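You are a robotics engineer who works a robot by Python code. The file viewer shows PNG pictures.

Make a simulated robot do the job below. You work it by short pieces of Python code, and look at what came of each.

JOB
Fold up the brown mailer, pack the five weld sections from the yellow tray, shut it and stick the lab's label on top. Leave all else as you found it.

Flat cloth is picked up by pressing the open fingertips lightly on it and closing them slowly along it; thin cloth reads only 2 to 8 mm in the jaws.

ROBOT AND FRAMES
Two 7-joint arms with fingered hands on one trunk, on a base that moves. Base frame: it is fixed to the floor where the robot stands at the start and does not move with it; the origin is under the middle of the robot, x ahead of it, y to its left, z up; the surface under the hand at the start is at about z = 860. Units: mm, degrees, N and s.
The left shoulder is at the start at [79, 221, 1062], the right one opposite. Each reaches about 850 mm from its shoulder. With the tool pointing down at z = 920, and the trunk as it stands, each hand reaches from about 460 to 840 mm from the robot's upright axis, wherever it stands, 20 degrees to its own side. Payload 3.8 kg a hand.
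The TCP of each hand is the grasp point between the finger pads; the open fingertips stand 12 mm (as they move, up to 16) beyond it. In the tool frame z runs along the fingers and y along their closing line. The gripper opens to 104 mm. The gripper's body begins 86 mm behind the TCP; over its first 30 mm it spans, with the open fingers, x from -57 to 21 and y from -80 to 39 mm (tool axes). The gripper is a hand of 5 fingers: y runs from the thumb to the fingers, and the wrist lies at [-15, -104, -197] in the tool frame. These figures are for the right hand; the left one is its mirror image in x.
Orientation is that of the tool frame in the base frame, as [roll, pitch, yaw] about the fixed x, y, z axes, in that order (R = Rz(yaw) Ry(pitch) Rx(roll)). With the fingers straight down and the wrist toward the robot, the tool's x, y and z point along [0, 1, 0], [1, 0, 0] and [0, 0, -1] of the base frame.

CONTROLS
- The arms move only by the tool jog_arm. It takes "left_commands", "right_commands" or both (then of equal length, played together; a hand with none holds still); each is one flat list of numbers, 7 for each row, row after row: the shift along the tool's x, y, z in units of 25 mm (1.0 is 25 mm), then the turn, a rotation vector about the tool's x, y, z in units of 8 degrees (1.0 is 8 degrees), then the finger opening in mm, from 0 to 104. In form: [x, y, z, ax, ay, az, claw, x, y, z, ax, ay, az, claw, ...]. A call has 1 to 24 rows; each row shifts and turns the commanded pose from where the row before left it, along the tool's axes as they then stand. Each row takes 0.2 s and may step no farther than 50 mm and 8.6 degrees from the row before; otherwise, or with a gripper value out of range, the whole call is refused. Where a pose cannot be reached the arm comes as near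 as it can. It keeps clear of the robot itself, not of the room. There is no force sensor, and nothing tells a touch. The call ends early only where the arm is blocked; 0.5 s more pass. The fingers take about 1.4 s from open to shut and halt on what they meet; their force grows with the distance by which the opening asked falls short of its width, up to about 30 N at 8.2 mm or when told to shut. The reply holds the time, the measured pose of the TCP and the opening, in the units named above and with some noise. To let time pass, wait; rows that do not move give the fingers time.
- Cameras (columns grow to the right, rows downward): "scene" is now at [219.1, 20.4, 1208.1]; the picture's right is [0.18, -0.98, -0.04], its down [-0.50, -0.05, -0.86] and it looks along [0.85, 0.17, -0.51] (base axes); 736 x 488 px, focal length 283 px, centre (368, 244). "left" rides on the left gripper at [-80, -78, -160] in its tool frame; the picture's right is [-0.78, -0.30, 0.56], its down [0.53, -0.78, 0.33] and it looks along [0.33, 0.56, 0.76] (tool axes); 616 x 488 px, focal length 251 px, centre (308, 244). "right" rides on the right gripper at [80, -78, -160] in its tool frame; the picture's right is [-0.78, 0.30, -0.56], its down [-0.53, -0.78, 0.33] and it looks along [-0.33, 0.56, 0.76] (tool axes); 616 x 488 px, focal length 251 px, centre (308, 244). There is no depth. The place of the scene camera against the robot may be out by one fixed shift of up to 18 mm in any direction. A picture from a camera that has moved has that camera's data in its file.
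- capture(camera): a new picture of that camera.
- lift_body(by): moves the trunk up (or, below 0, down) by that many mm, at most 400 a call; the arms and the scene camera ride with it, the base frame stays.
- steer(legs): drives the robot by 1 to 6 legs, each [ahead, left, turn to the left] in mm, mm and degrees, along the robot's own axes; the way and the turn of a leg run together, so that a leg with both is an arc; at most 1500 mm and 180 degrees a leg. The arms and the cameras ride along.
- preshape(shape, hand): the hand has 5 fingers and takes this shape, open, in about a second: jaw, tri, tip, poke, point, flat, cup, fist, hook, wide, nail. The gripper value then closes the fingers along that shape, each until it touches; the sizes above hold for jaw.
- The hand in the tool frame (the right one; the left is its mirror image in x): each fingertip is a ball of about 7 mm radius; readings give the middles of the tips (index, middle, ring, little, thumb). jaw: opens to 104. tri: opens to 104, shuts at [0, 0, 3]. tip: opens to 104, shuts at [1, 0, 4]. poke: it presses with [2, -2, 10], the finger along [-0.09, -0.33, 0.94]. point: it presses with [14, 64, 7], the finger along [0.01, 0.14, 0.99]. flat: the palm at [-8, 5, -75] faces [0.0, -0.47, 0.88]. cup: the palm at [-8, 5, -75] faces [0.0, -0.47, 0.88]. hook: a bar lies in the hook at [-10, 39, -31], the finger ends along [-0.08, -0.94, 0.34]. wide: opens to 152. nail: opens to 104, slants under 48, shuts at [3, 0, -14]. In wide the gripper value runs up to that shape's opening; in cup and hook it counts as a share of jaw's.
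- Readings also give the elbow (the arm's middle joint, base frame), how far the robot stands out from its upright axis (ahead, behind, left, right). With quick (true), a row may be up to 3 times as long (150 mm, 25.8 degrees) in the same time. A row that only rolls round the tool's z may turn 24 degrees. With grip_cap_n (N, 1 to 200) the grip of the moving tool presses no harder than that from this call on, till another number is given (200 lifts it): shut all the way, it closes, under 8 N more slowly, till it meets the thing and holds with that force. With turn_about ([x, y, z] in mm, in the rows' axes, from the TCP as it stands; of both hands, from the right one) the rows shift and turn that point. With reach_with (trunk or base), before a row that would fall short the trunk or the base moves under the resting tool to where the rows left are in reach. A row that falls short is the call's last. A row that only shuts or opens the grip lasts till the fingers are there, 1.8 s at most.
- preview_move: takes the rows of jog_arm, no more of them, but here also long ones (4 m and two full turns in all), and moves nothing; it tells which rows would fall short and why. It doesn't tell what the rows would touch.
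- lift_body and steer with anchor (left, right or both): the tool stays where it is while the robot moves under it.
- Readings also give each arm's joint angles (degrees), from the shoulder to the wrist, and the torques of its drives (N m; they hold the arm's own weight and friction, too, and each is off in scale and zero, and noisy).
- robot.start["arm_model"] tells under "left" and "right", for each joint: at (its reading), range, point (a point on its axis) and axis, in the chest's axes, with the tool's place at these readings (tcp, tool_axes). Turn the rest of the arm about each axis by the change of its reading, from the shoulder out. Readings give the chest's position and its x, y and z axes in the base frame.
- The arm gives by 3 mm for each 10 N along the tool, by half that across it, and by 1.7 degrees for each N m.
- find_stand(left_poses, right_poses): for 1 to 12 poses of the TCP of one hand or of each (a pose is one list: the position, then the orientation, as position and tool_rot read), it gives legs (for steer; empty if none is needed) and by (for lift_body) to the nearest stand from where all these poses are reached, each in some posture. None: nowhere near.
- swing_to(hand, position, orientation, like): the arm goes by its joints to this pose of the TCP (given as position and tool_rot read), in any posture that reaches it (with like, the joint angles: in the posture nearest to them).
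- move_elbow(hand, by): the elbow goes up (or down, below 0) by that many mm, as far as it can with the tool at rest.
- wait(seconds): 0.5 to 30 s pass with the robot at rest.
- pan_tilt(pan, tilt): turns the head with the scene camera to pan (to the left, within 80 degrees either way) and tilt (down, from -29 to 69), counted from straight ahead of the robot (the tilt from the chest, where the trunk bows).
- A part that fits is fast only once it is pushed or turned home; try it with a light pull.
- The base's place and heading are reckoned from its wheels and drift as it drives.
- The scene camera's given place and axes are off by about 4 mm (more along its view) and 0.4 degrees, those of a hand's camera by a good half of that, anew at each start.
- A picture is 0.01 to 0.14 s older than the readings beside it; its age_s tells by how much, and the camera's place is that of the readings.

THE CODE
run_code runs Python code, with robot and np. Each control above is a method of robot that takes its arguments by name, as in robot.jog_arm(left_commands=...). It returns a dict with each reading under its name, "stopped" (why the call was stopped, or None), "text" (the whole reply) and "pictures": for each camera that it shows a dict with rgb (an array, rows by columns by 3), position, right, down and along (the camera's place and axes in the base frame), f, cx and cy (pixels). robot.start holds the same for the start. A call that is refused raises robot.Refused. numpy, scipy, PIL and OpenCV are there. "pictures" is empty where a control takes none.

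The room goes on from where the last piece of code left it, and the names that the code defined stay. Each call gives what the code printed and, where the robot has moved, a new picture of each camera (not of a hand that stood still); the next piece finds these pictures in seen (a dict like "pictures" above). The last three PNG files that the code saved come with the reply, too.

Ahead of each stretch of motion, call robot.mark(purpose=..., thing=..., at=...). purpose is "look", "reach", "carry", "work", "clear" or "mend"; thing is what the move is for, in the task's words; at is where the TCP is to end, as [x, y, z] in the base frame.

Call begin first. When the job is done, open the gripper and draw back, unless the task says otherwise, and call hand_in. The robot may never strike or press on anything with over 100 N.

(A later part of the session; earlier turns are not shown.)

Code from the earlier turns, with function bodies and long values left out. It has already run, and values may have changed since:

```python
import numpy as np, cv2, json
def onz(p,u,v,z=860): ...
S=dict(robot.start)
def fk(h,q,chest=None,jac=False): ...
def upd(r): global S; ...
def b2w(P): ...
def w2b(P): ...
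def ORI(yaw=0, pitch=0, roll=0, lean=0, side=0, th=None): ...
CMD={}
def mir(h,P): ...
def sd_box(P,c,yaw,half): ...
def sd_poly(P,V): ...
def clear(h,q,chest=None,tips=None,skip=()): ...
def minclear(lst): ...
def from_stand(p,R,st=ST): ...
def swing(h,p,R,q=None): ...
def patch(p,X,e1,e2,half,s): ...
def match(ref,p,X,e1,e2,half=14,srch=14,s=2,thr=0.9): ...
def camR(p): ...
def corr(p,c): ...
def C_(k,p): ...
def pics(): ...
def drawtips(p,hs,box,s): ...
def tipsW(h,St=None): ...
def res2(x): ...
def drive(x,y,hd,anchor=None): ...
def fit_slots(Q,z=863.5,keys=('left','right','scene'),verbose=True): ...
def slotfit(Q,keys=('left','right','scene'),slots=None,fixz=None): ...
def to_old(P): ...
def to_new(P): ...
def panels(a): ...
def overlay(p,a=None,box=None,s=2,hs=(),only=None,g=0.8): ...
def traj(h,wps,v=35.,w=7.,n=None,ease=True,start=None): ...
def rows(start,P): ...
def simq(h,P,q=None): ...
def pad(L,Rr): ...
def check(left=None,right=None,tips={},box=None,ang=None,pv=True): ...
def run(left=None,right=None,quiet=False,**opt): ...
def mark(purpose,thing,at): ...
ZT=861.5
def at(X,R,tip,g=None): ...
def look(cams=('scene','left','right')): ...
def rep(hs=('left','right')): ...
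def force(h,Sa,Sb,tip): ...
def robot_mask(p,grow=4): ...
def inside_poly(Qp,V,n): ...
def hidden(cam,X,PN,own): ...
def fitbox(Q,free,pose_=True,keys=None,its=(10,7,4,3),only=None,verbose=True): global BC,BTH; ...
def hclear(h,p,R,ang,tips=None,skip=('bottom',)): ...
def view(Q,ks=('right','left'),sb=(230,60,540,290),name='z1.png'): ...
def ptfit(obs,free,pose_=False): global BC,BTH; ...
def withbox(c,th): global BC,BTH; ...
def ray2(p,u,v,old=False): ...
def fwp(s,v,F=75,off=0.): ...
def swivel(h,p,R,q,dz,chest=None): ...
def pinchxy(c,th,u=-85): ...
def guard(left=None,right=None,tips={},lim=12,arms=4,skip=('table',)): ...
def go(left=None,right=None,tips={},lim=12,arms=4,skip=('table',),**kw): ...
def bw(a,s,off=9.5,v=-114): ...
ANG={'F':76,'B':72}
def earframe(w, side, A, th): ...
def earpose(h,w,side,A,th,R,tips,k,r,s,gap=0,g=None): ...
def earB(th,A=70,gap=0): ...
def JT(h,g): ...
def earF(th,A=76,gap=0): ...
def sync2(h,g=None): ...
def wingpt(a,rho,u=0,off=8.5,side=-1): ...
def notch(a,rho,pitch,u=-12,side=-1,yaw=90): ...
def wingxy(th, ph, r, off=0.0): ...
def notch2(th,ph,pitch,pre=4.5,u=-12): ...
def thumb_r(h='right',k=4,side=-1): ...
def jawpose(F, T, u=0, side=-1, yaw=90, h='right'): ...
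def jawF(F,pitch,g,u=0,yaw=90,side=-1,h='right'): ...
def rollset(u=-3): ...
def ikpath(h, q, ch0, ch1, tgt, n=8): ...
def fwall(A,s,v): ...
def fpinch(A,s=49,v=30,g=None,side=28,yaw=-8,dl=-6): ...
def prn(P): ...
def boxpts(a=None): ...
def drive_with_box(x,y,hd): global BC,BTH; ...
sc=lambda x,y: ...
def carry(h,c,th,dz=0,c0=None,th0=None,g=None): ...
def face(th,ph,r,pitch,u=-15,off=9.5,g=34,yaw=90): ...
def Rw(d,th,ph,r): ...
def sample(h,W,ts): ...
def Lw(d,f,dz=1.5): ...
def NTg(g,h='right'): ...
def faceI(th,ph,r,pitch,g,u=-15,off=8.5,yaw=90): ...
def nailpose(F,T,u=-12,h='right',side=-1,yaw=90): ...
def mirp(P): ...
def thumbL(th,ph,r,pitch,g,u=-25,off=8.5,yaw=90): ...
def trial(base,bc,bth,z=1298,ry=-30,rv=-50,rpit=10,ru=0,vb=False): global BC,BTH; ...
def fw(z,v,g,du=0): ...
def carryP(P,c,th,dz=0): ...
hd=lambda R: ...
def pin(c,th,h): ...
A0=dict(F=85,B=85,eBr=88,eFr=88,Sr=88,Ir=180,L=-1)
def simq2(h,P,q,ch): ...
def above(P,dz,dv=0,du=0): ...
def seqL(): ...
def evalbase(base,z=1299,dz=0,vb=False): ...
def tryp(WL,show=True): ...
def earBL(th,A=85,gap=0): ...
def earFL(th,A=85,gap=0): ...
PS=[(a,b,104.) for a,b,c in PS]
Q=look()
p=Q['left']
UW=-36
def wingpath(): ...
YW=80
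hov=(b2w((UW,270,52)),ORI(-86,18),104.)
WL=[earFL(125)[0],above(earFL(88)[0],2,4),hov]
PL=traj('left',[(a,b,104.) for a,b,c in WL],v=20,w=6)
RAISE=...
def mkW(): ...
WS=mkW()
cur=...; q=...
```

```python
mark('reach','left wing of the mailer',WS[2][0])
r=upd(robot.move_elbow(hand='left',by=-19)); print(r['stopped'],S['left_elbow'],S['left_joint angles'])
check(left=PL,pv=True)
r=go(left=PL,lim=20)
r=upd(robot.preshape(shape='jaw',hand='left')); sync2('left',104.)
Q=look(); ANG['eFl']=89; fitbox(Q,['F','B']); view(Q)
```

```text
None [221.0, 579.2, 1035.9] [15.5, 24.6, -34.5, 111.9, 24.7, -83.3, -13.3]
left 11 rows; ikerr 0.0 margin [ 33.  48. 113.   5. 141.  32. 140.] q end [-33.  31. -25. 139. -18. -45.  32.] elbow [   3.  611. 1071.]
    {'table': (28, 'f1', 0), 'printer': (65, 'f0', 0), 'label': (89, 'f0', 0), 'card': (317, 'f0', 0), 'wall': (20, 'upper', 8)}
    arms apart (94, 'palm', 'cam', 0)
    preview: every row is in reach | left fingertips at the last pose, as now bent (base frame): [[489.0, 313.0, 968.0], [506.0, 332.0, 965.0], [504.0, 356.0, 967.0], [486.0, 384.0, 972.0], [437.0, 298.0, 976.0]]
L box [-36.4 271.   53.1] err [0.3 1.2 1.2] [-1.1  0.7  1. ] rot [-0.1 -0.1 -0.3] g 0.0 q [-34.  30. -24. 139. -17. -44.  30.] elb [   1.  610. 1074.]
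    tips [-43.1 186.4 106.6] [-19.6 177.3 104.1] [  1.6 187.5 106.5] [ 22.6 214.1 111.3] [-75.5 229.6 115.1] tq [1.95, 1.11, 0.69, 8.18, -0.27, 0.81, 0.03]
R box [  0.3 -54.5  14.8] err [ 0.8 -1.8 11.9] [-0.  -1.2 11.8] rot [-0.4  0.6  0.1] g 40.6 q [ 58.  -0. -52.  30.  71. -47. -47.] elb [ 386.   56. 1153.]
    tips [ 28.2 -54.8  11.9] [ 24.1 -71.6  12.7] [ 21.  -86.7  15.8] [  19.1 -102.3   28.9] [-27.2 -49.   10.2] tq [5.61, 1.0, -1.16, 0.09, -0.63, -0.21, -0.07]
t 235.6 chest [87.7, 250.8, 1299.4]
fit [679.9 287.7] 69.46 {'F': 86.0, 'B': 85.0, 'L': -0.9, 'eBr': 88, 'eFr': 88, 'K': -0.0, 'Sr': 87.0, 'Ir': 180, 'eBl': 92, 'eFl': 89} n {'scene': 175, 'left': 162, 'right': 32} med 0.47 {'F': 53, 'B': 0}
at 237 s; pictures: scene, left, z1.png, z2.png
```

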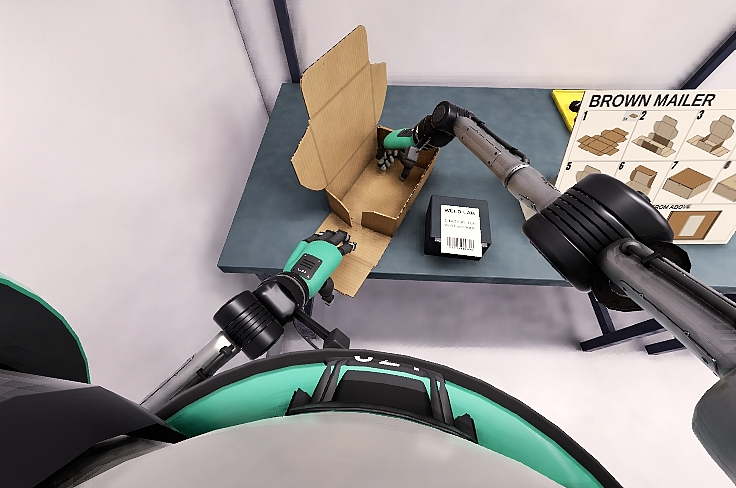

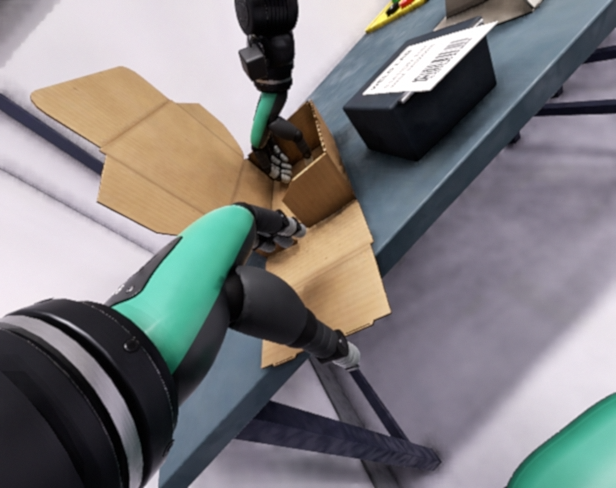

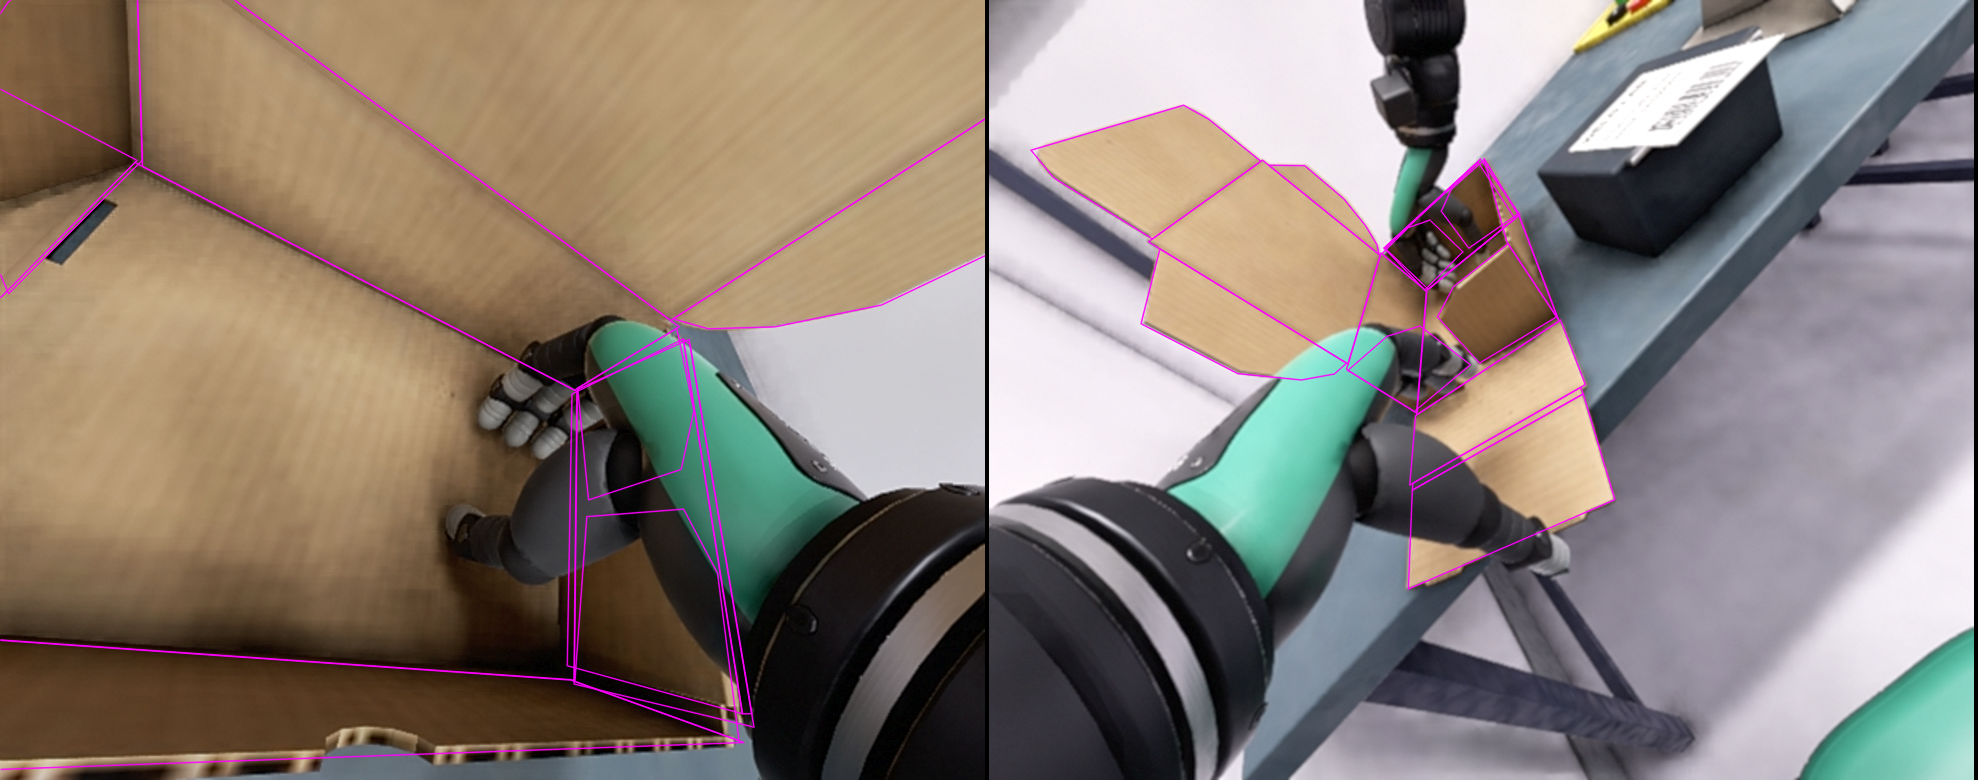

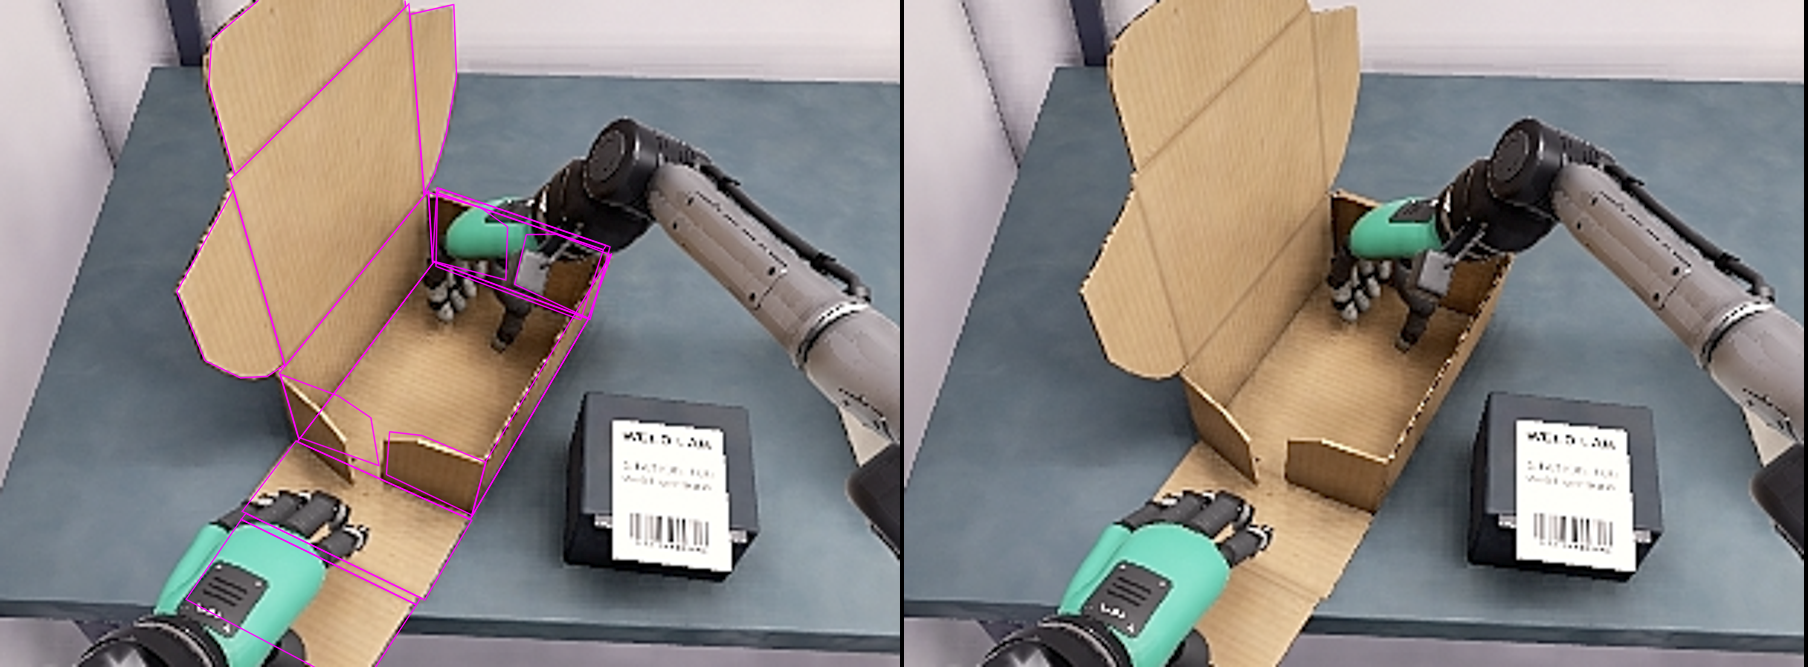

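```python
ANG['eBl']=67; fitbox(Q,['eBl','eFl'],pose_=False)
BC=np.array([679.,287.8])
g=66; R=ORI(-84,14); tp=JT('left',g)
def ring(u,v,z): return at((u,v,z),R,tp[2],g)
WN=[ring(36,160,50),ring(38,114,46)]
PN=traj('left',WN,v=22)
WS=mkW()
PB=traj('left',[ring(30,160,56),WS[0],WS[1]],v=26,start=PN[-1])
print(hclear('left',*WN[-1][:2],{**A0,'eBl':110,'eFl':86},tp))
check(left=PN+PB,tips={'left':tp},box=True,ang={**A0,'eBl':110,'eFl':86})
```

```text
fit [679.9 287.7] 69.46 {'F': 86.0, 'B': 85.0, 'L': -0.9, 'eBr': 88, 'eFr': 88, 'K': -0.0, 'Sr': 87.0, 'Ir': 180, 'eBl': 59.5, 'eFl': 82.9} n {'scene': 179, 'left': 164, 'right': 32} med 0.44 {'eBl': 3, 'eFl': 6}
{'eFl': (12, 'f0'), 'eBl': (2, 'f2'), 'Sl': (15, 'thumb'), 'spl': (18, 'thumb'), 'Il': (22, 'thumb')}
left 16 rows; ikerr 0.0 margin [ 14.  14. 120.   6. 107.  60. 127.] q end [-51.  -9.  -7. 119. -57.  13.  42.] elbow [ -80.  420. 1098.]
    {'table': (18, 'thumb', 7), 'printer': (123, 'f0', 7), 'label': (141, 'f0', 7), 'card': (374, 'f0', 7), 'wall': (26, 'upper', 0)}
    arms apart (100, 'palm', 'cam', 7)
    box left {'eFl': (5, 'f0', 8), 'Il': (11, 'thumb', 12), 'eBl': (2, 'f2', 7), 'Sl': (15, 'thumb', 7), 'spl': (16, 'thumb', 6)}
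    preview: every row is in reach | left fingertips at the last pose, as now bent (base frame): [[458.0, 339.0, 898.0], [463.0, 356.0, 898.0], [463.0, 372.0, 901.0], [452.0, 391.0, 915.0], [369.0, 358.0, 823.0]]
at 237 s; pictures: scene, left
```

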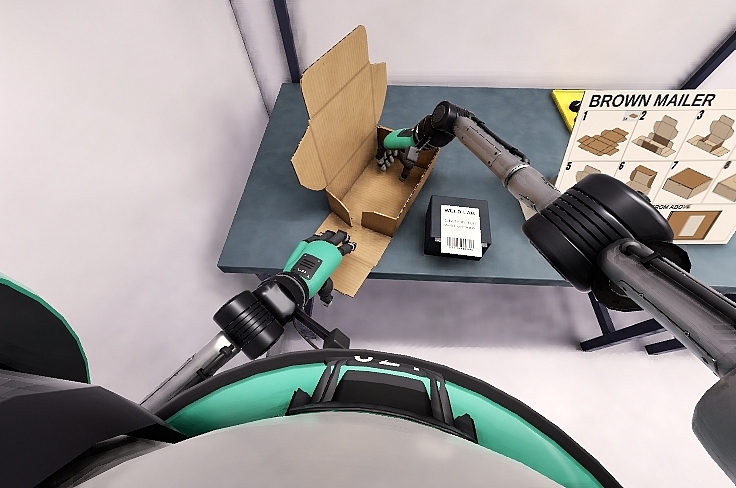

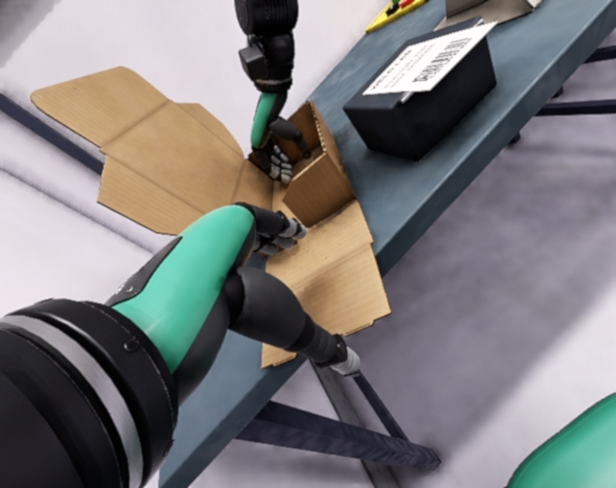

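```python
R=ORI(-68,14)
for u in(38,42,46):
  for v in(104,98,92):
    P=ring(u,v,46); a=next(t for t in range(90,170) if hclear('left',*P[:2],{**A0,'eBl':t},tp).get('eBl',(9,))[0]>=2 and t>110)
    print(u,v,a,hclear('left',*P[:2],{**A0,'eBl':a,'eFl':84},tp))
```

```text
38 104 121 {'eBl': (2, 'f2'), 'Sl': (15, 'thumb')}
38 98 127 {'eBl': (2, 'f2'), 'Sl': (15, 'thumb')}
38 92 132 {'eFl': (21, 'thumb'), 'eBl': (2, 'f2'), 'Sl': (15, 'thumb')}
42 104 124 {'B': (24, 'f3'), 'eBl': (2, 'f2'), 'Sl': (15, 'thumb')}
42 98 130 {'B': (24, 'f3'), 'eBl': (2, 'f2'), 'Sl': (15, 'thumb')}
42 92 135 {'B': (24, 'f3'), 'eFl': (21, 'thumb'), 'eBl': (2, 'f2'), 'Sl': (15, 'thumb')}
46 104 127 {'B': (20, 'f3'), 'L': (22, 'f3'), 'eBl': (2, 'f2'), 'Sl': (15, 'thumb'), 'Dl': (22, 'f3')}
46 98 133 {'B': (20, 'f3'), 'L': (21, 'f3'), 'eBl': (2, 'f2'), 'Sl': (15, 'thumb'), 'Dl': (21, 'f3')}
46 92 139 {'B': (20, 'f3'), 'L': (21, 'f3'), 'eFl': (20, 'thumb'), 'eBl': (2, 'f3'), 'Sl': (15, 'thumb'), 'Dl': (22, 'f3')}
at 237 s; pictures: none, as the robot has not moved
```

```python
WN=[ring(40,170,50),ring(42,93,46)]
PN=traj('left',WN,v=24)
PB=traj('left',[ring(38,165,54),WS[0],WS[1]],v=26,start=PN[-1])
check(left=PN+PB,tips={'left':tp},box=True,ang=lambda i:{**A0,'eBl':140,'eFl':84})
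mark('mend','left back ear',PN[-1][0])
r=go(left=PN+[PN[-1]]*6,tips={'left':tp},lim=20,quiet=True)
Q=look(); ANG['eBl']=135; fitbox(Q,['eBl'],pose_=False)
mark('reach','left wing of the mailer',WS[2][0])
r=go(left=PB,tips={'left':tp},lim=20)
Q=look(); ANG['eBl']=84; ANG['eFl']=84; view(Q)
```

```text
left 17 rows; ikerr 0.0 margin [ 14.   7. 121.   6.  91.  54. 113.] q end [-51. -16.  -4. 119. -71.  18.  52.] elbow [ -76.  390. 1104.]
    {'table': (18, 'thumb', 6), 'printer': (107, 'cam', 7), 'label': (107, 'cam', 7), 'card': (328, 'cam', 7), 'wall': (38, 'upper', 0)}
    arms apart (77, 'palm', 'cam', 7)
    box left {'eFl': (15, 'f0', 10), 'Il': (9, 'thumb', 13), 'Sl': (15, 'thumb', 7), 'eBl': (6, 'f3', 7)}
    preview: every row is in reach | left fingertips at the last pose, as now bent (base frame): [[458.0, 339.0, 898.0], [463.0, 356.0, 898.0], [463.0, 372.0, 901.0], [452.0, 391.0, 915.0], [369.0, 359.0, 823.0]]
fit [679.  287.8] 69.46 {'F': 86.0, 'B': 85.0, 'L': -0.9, 'eBr': 88, 'eFr': 88, 'K': -0.0, 'Sr': 87.0, 'Ir': 180, 'eBl': 138.8, 'eFl': 82.9} n {'scene': 166, 'left': 85, 'right': 40} med 0.38 {'eBl': 11}
L box [-31.7 272.6   0.9] err [-0.5  1.  -0.4] [-1.2 -0.  -1.2] rot [ 0.1  0.1 -0.2] g 66.6 q [ -41.   24.  -26.  119. -100.  -24.  106.] elb [ -33.  582. 1079.]
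    tips [-31.9 239.1  22.9] [-15.2 241.5  23.4] [ -0.4 246.2  27.1] [ 13.9 256.5  35.9] [-36.1 301.8 -27.2] tq [-1.19, -0.36, -0.3, 7.42, -0.34, -0.12, 0.05]
R box [  1.3 -53.2  14.7] err [ 1.8 -0.4 11.6] [ 1.6 -1.2 11.8] rot [-0.3  0.6  0.2] g 39.7 q [ 58.  -0. -52.  30.  70. -47. -47.] elb [ 386.   56. 1153.]
    tips [ 28.  -53.1  11.9] [ 25.2 -70.2  12.6] [ 22.2 -85.3  15.7] [  20.3 -100.9   28.7] [-25.8 -47.2  10.9] tq [5.87, 1.24, -1.33, -1.08, -0.82, -0.24, -0.25]
t 242.3 chest [87.8, 251.5, 1297.9]
at 242 s; pictures: scene, left, z1.png, z2.png
```

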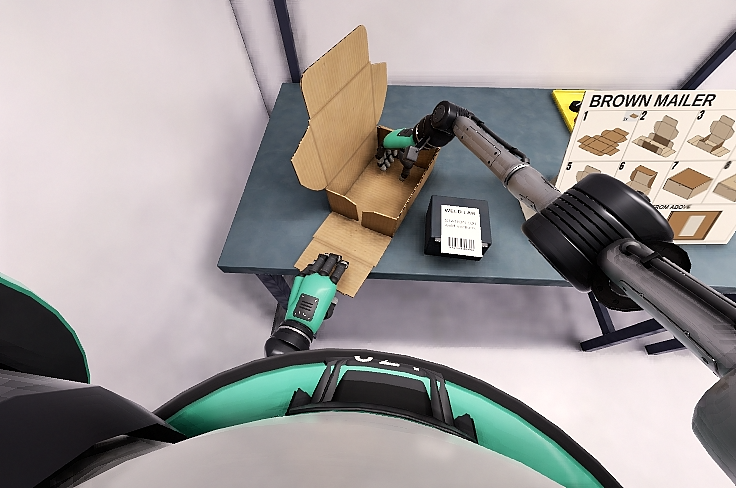

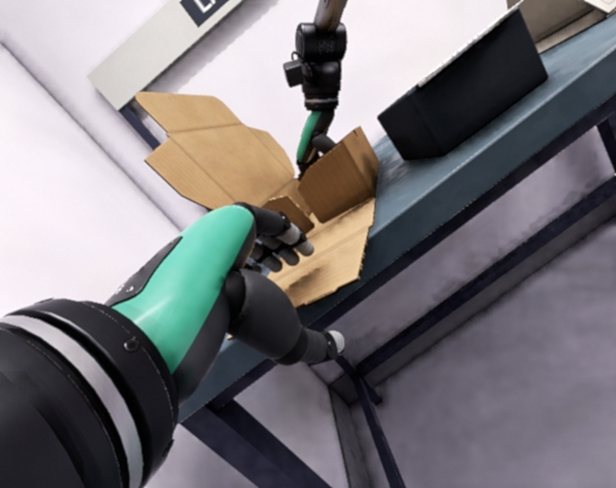

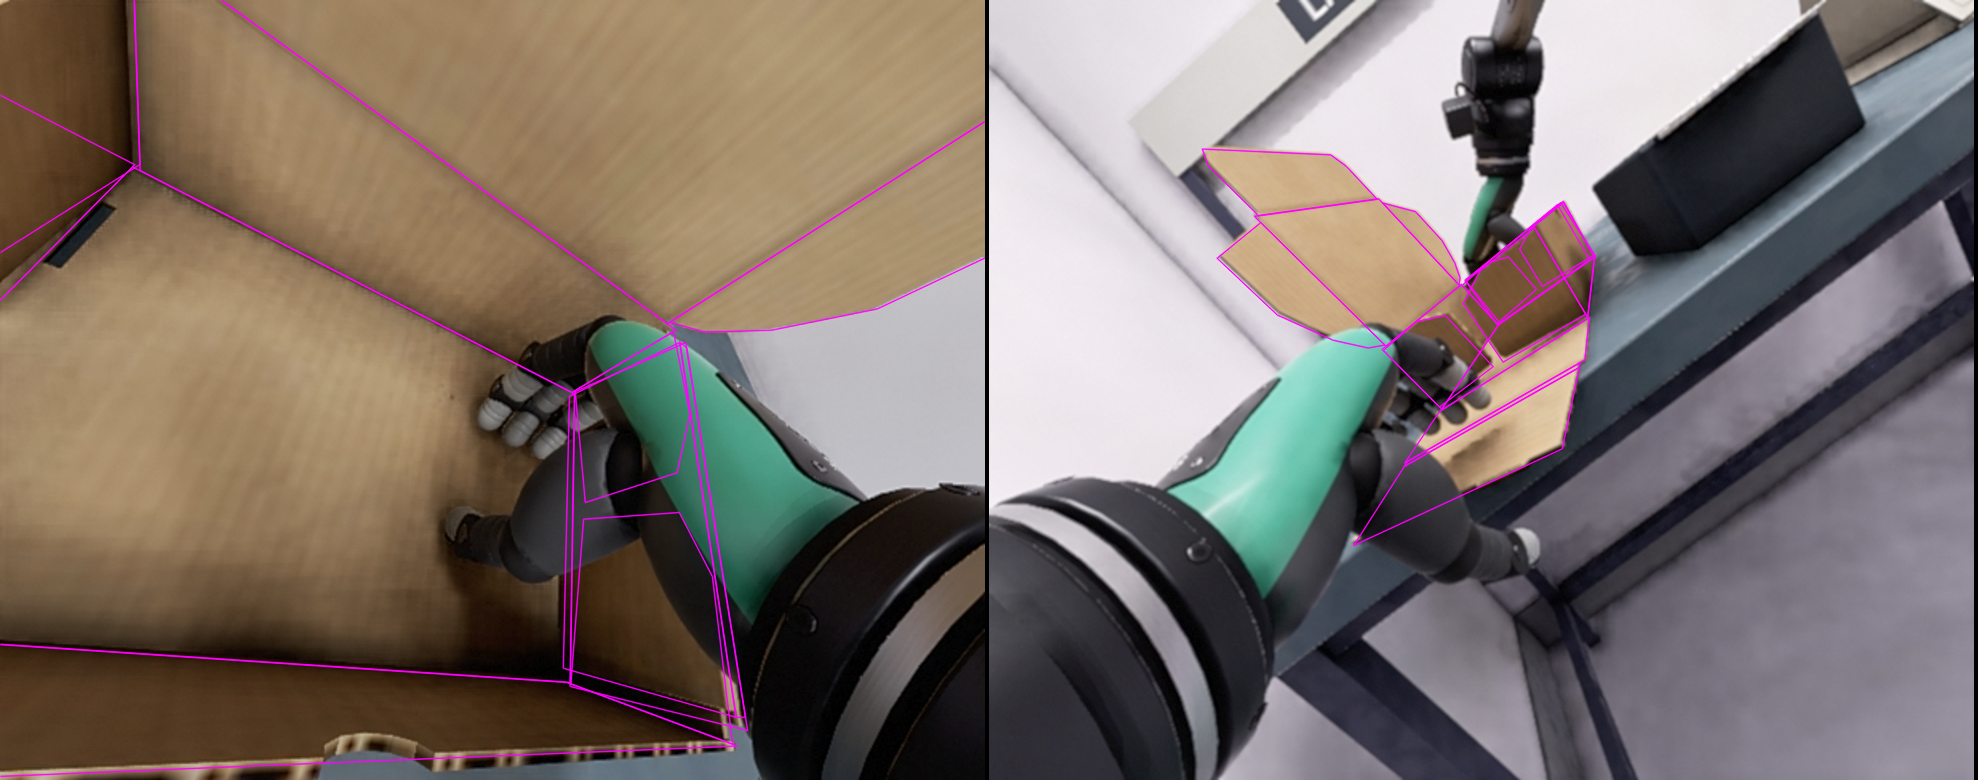

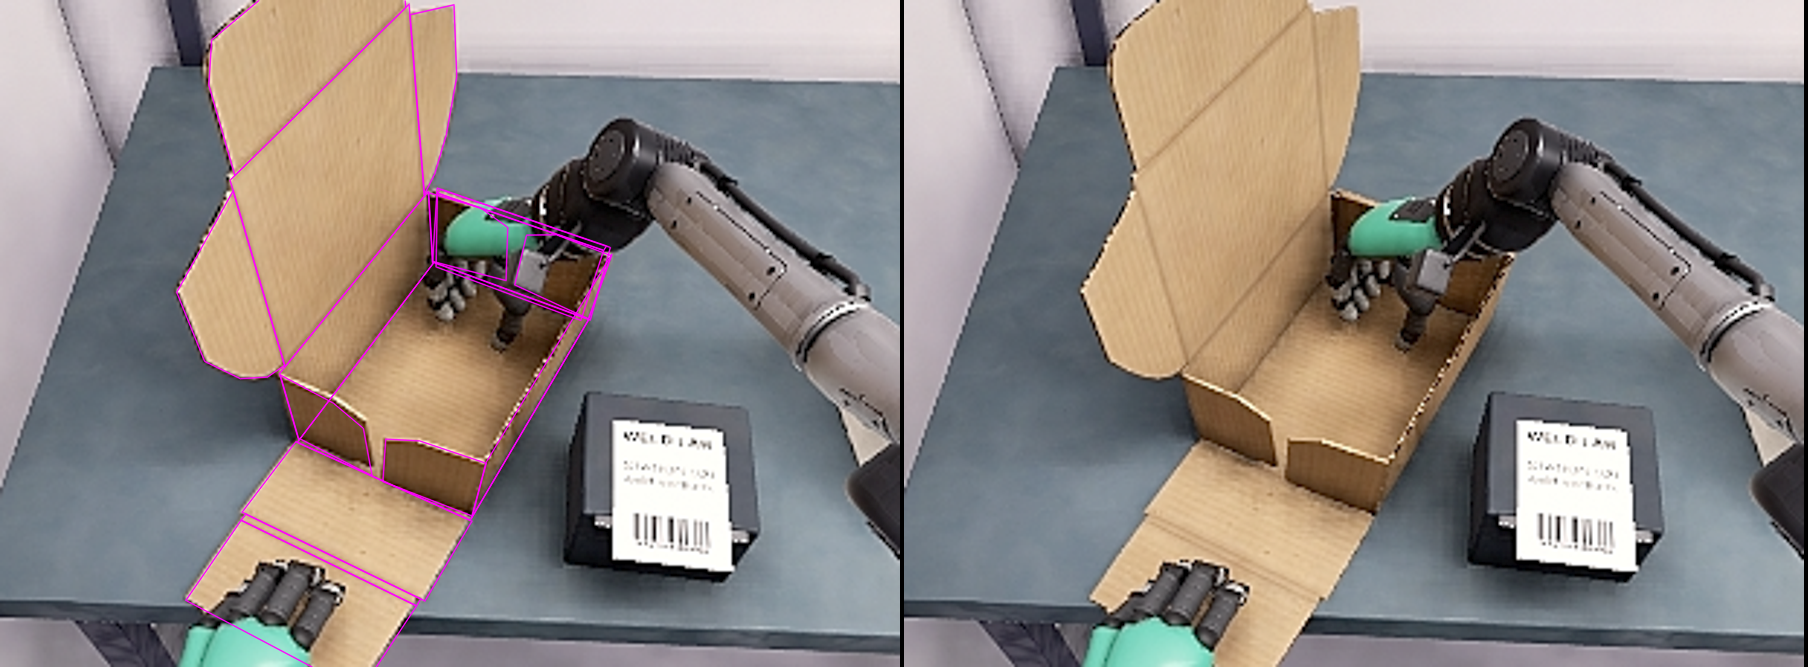

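```python
ANG.update(eBl=88,eFl=84)
sync2('left',66.)
WS=mkW()
for dz in(0,-15,-25):
  q=np.array(S['left_joint angles'])
  if dz: q=swivel('left',*CMD['left'][:2],q,dz)
  print(dz,q.round(),fk('left',q)[2][3].round()); cur=CMD['left']; o=[]
  for P in WS[2:]:
    sq=simq('left',traj('left',[P],start=cur),q); q=sq[-1][0]; cur=P; o.append((clear('left',q,tips=tp)['wall'][0],round(q[1]),round(q[5])))
  print(o)
```

```text
0 [ -41.   24.  -26.  119. -100.  -24.  106.] [ -35.  579. 1077.]
[(87, 17, -18), (94, 15, -16), (77, 19, -20), (43, 27, -35), (41, 29, -46), (54, 27, -50), (68, 25, -51), (76, 24, -50)]
-15 [-41.  25. -26. 119. -99. -24. 106.] [ -33.  583. 1078.]
[(82, 18, -19), (88, 16, -17), (72, 20, -21), (41, 27, -35), (40, 29, -46), (53, 27, -50), (67, 25, -51), (75, 24, -50)]
-25 [-41.  25. -26. 119. -99. -24. 106.] [ -33.  583. 1078.]
[(82, 18, -19), (88, 16, -17), (72, 20, -21), (41, 27, -35), (40, 29, -46), (53, 27, -50), (67, 25, -51), (75, 24, -50)]
at 242 s; pictures: none, as the robot has not moved
```

```python
P1=traj('left',[WS[2]],v=18)
P2=traj('left',WS[3:6],v=16,start=P1[-1])
mark('work','raise the left side wall',P2[-1][0])
SL0=dict(S)
r=go(left=P1+P2,tips={'left':tp},lim=20)
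Q=look(); ANG.update(Sl=30,Il=23); fitbox(Q,['Sl','Il']); view(Q)
```

```text
L box [-27.7 203.2 107.1] err [ 0.1 -1.3 -1.3] [ 0.7 -0.7  0.1] rot [-0.2 -0.1  0. ] g 65.4 q [-27.  27. -29. 134. -44. -35.  54.] elb [  27.  594. 1054.]
    tips [-28.5 169.1 128.1] [-11.7 171.2 128.7] [  3.2 175.4 132.4] [ 17.7 185.2 141.6] [-31.6 233.3  79.9] tq [2.3, -0.59, 0.75, 8.06, -0.66, 0.97, 0.11]
R box [  1.6 -53.3  15.4] err [ 1.5 -0.5 11.6] [ 2.3 -1.4 13.2] rot [-0.2  0.6  0.1] g 39.7 q [ 58.  -0. -52.  30.  71. -47. -47.] elb [ 386.   56. 1153.]
    tips [ 28.3 -53.3  12.6] [ 25.4 -70.3  13.2] [ 22.3 -85.5  16.3] [  20.5 -101.1   29.3] [-25.5 -47.3  11.6] tq [5.79, 1.14, -1.31, -0.83, -0.73, -0.28, -0.18]
t 245.3 chest [88.0, 252.3, 1299.9]
fit [678.8 288.2] 69.47 {'F': 86.0, 'B': 85.0, 'L': -0.9, 'eBr': 88, 'eFr': 88, 'K': -0.0, 'Sr': 87.0, 'Ir': 180, 'eBl': 88, 'eFl': 84, 'Sl': 31.2, 'Il': 20.9} n {'scene': 166, 'left': 149, 'right': 34} med 0.51 {'Sl': 22, 'Il': 36}
at 245 s; pictures: scene, left, z1.png, z2.png
```

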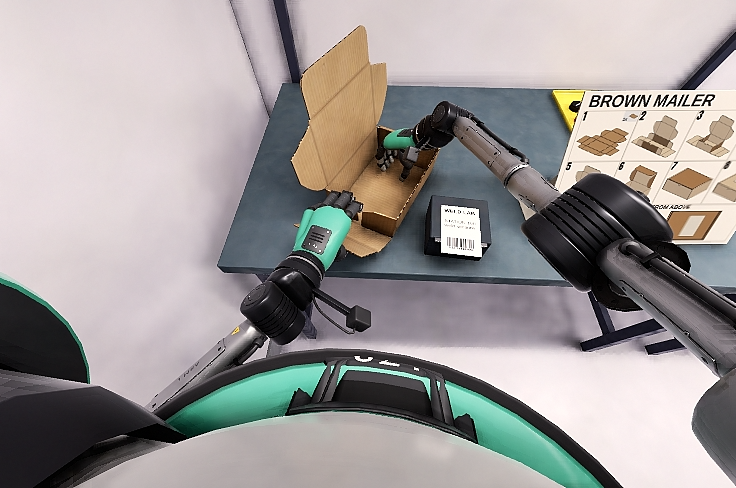

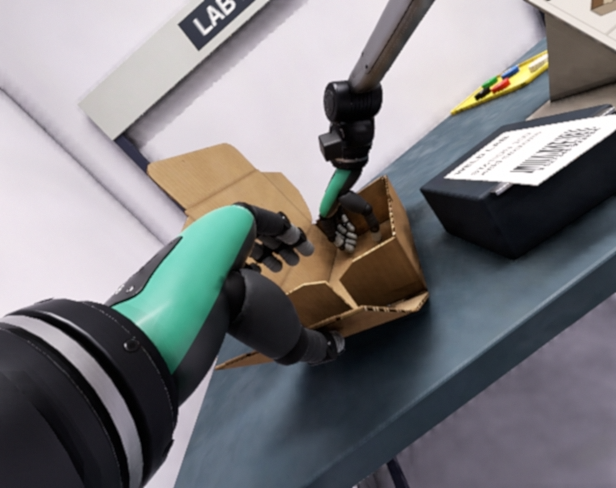

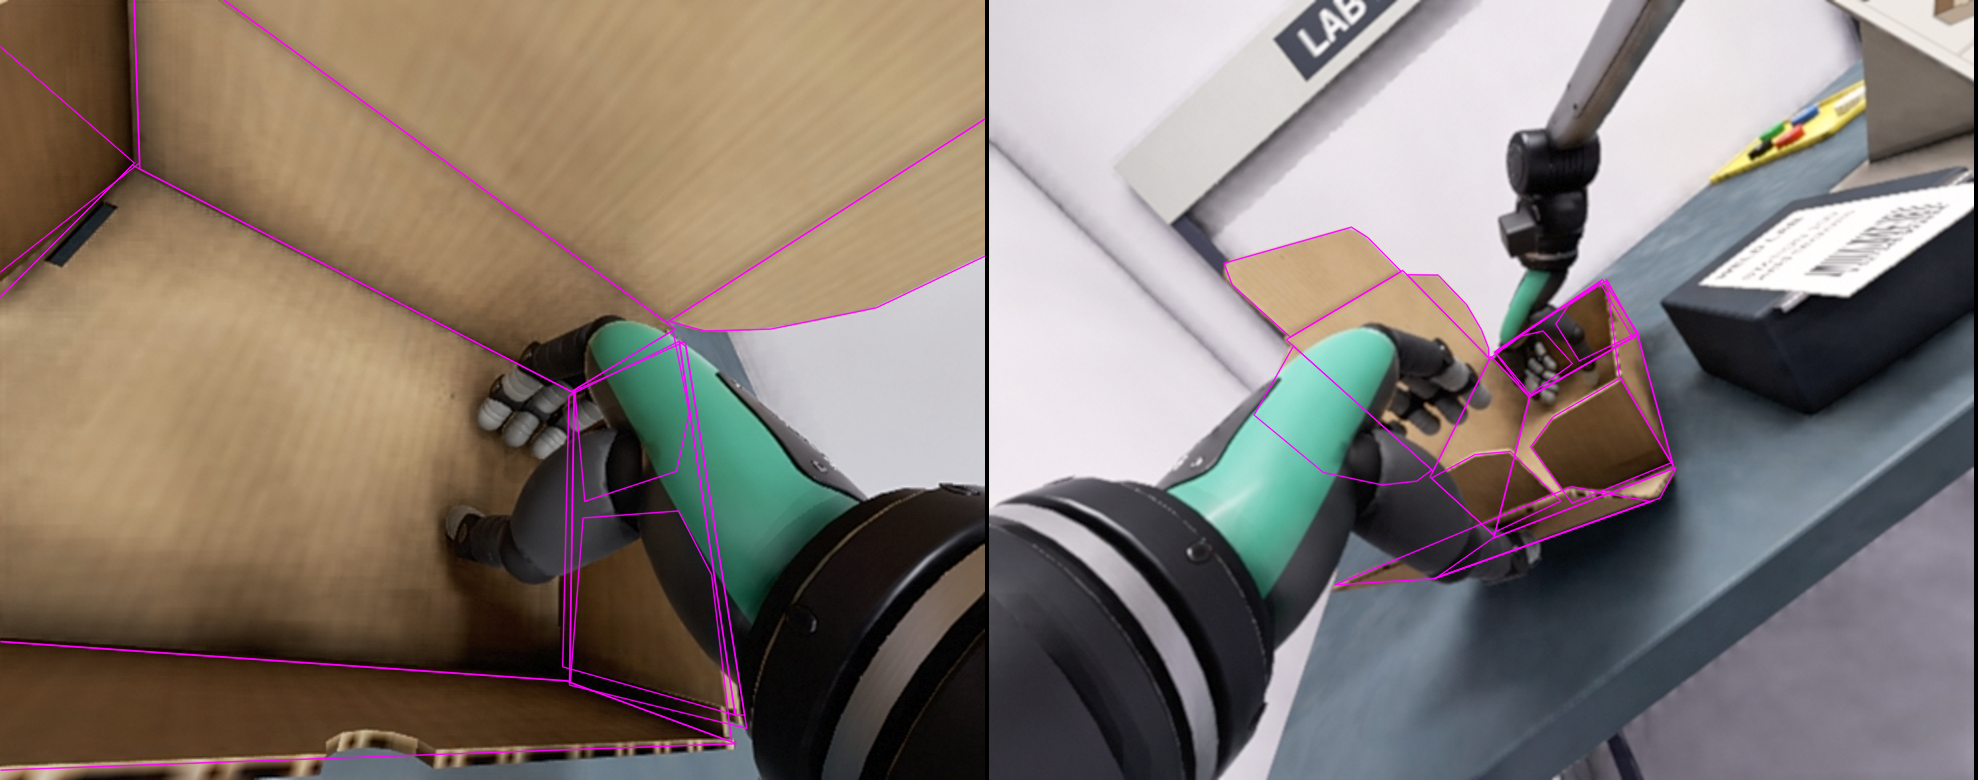

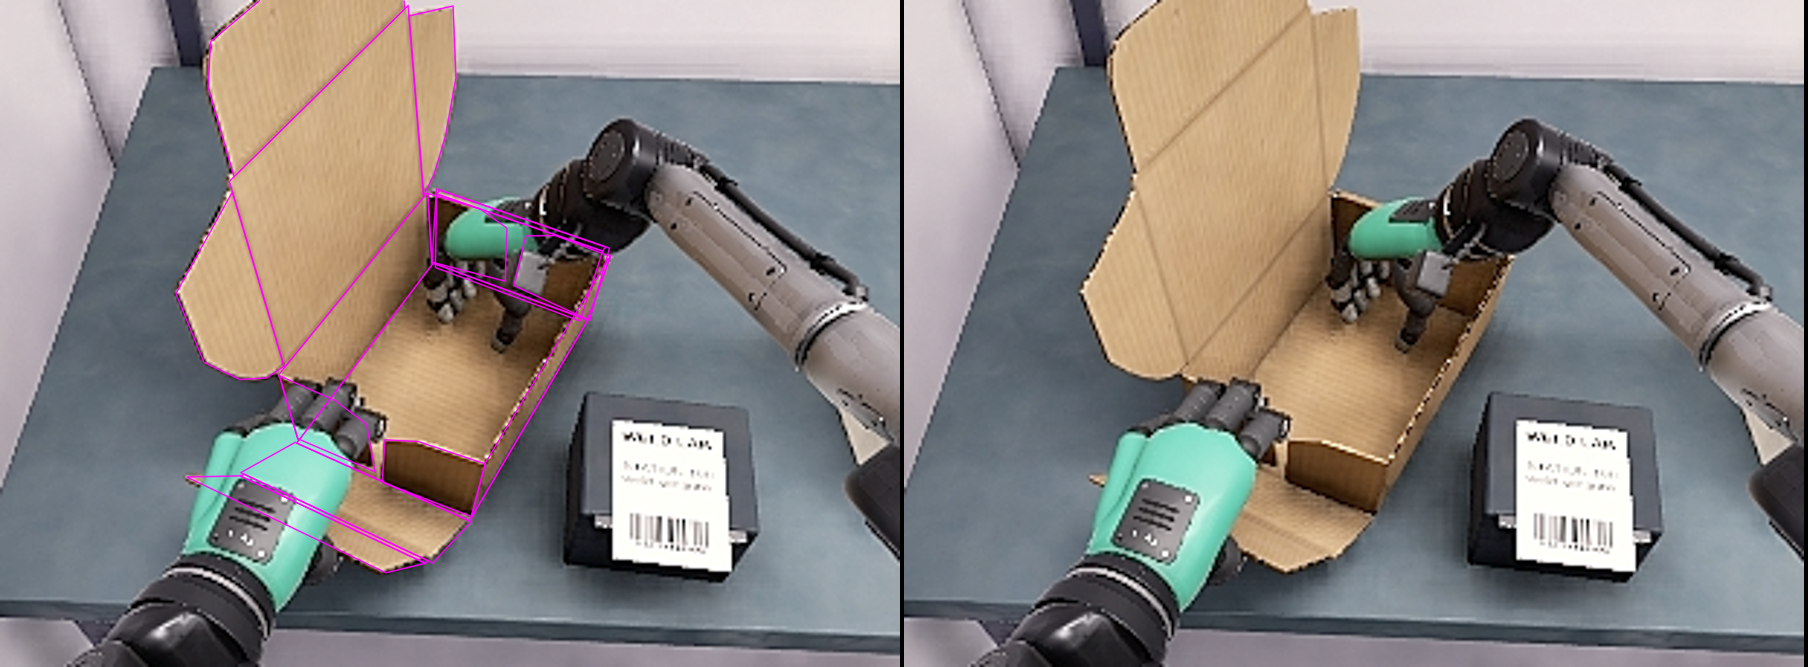

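```python
QT1=Q
P3=traj('left',WS[6:],v=15)
check(left=P3,tips={'left':tp},pv=False)
mark('work','raise the left side wall',P3[-1][0])
r=go(left=P3,tips={'left':tp},lim=20)
Q=look(); ANG.update(Sl=87,Il=80); fitbox(Q,['Sl','Il']); view(Q)
```

```text
left 13 rows; ikerr 0.0 margin [ 41.  47. 109.   9. 123.  64. 120.] q end [ 15.  24. -38. 113.  -1. -49.  31.] elbow [ 217.  575. 1039.]
    {'table': (80, 'thumb', 0), 'printer': (84, 'f0', 12), 'label': (107, 'thumb', 12), 'card': (299, 'f0', 12), 'wall': (38, 'upper', 1)}
    arms apart (4, 'f0', 'cam', 12)
L box [-27.   52.2 124.6] err [ 1.1 -0.5  2.8] [ 1.4 -0.2  2.7] rot [-0.3  0.2  0.3] g 57.4 q [ 15.  24. -38. 113.  -0. -49.  32.] elb [ 218.  577. 1041.]
    tips [-33.2  17.  138.5] [-16.3  17.  138.2] [  0.3  19.2 141.3] [ 15.4  23.6 153.2] [-28.   82.  105.9] tq [8.2, -0.58, 2.72, 5.15, -0.36, 0.65, 0.01]
R box [  1.4 -53.3  15.6] err [ 1.6 -0.5 12. ] [ 2.5 -0.7 13.2] rot [-0.2  0.6  0.1] g 37.3 q [ 58.  -0. -52.  30.  71. -47. -47.] elb [ 386.   56. 1153.]
    tips [ 28.1 -53.2  12.8] [ 25.2 -70.3  13.4] [ 22.1 -85.5  16.5] [  20.3 -101.1   29.5] [-25.6 -47.6  10.1] tq [5.51, 1.0, -1.41, -1.08, -0.86, -0.35, -0.2]
t 248.3 chest [87.9, 252.2, 1299.8]
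fit [678.8 287.6] 69.61 {'F': 86.0, 'B': 85.0, 'L': -0.9, 'eBr': 88, 'eFr': 88, 'K': -0.0, 'Sr': 87.0, 'Ir': 180, 'eBl': 88, 'eFl': 84, 'Sl': 88.7, 'Il': 74.0} n {'scene': 126, 'left': 110, 'right': 39} med 0.38 {'Sl': 21, 'Il': 40}
at 248 s; pictures: scene, left, z1.png, z2.png
```

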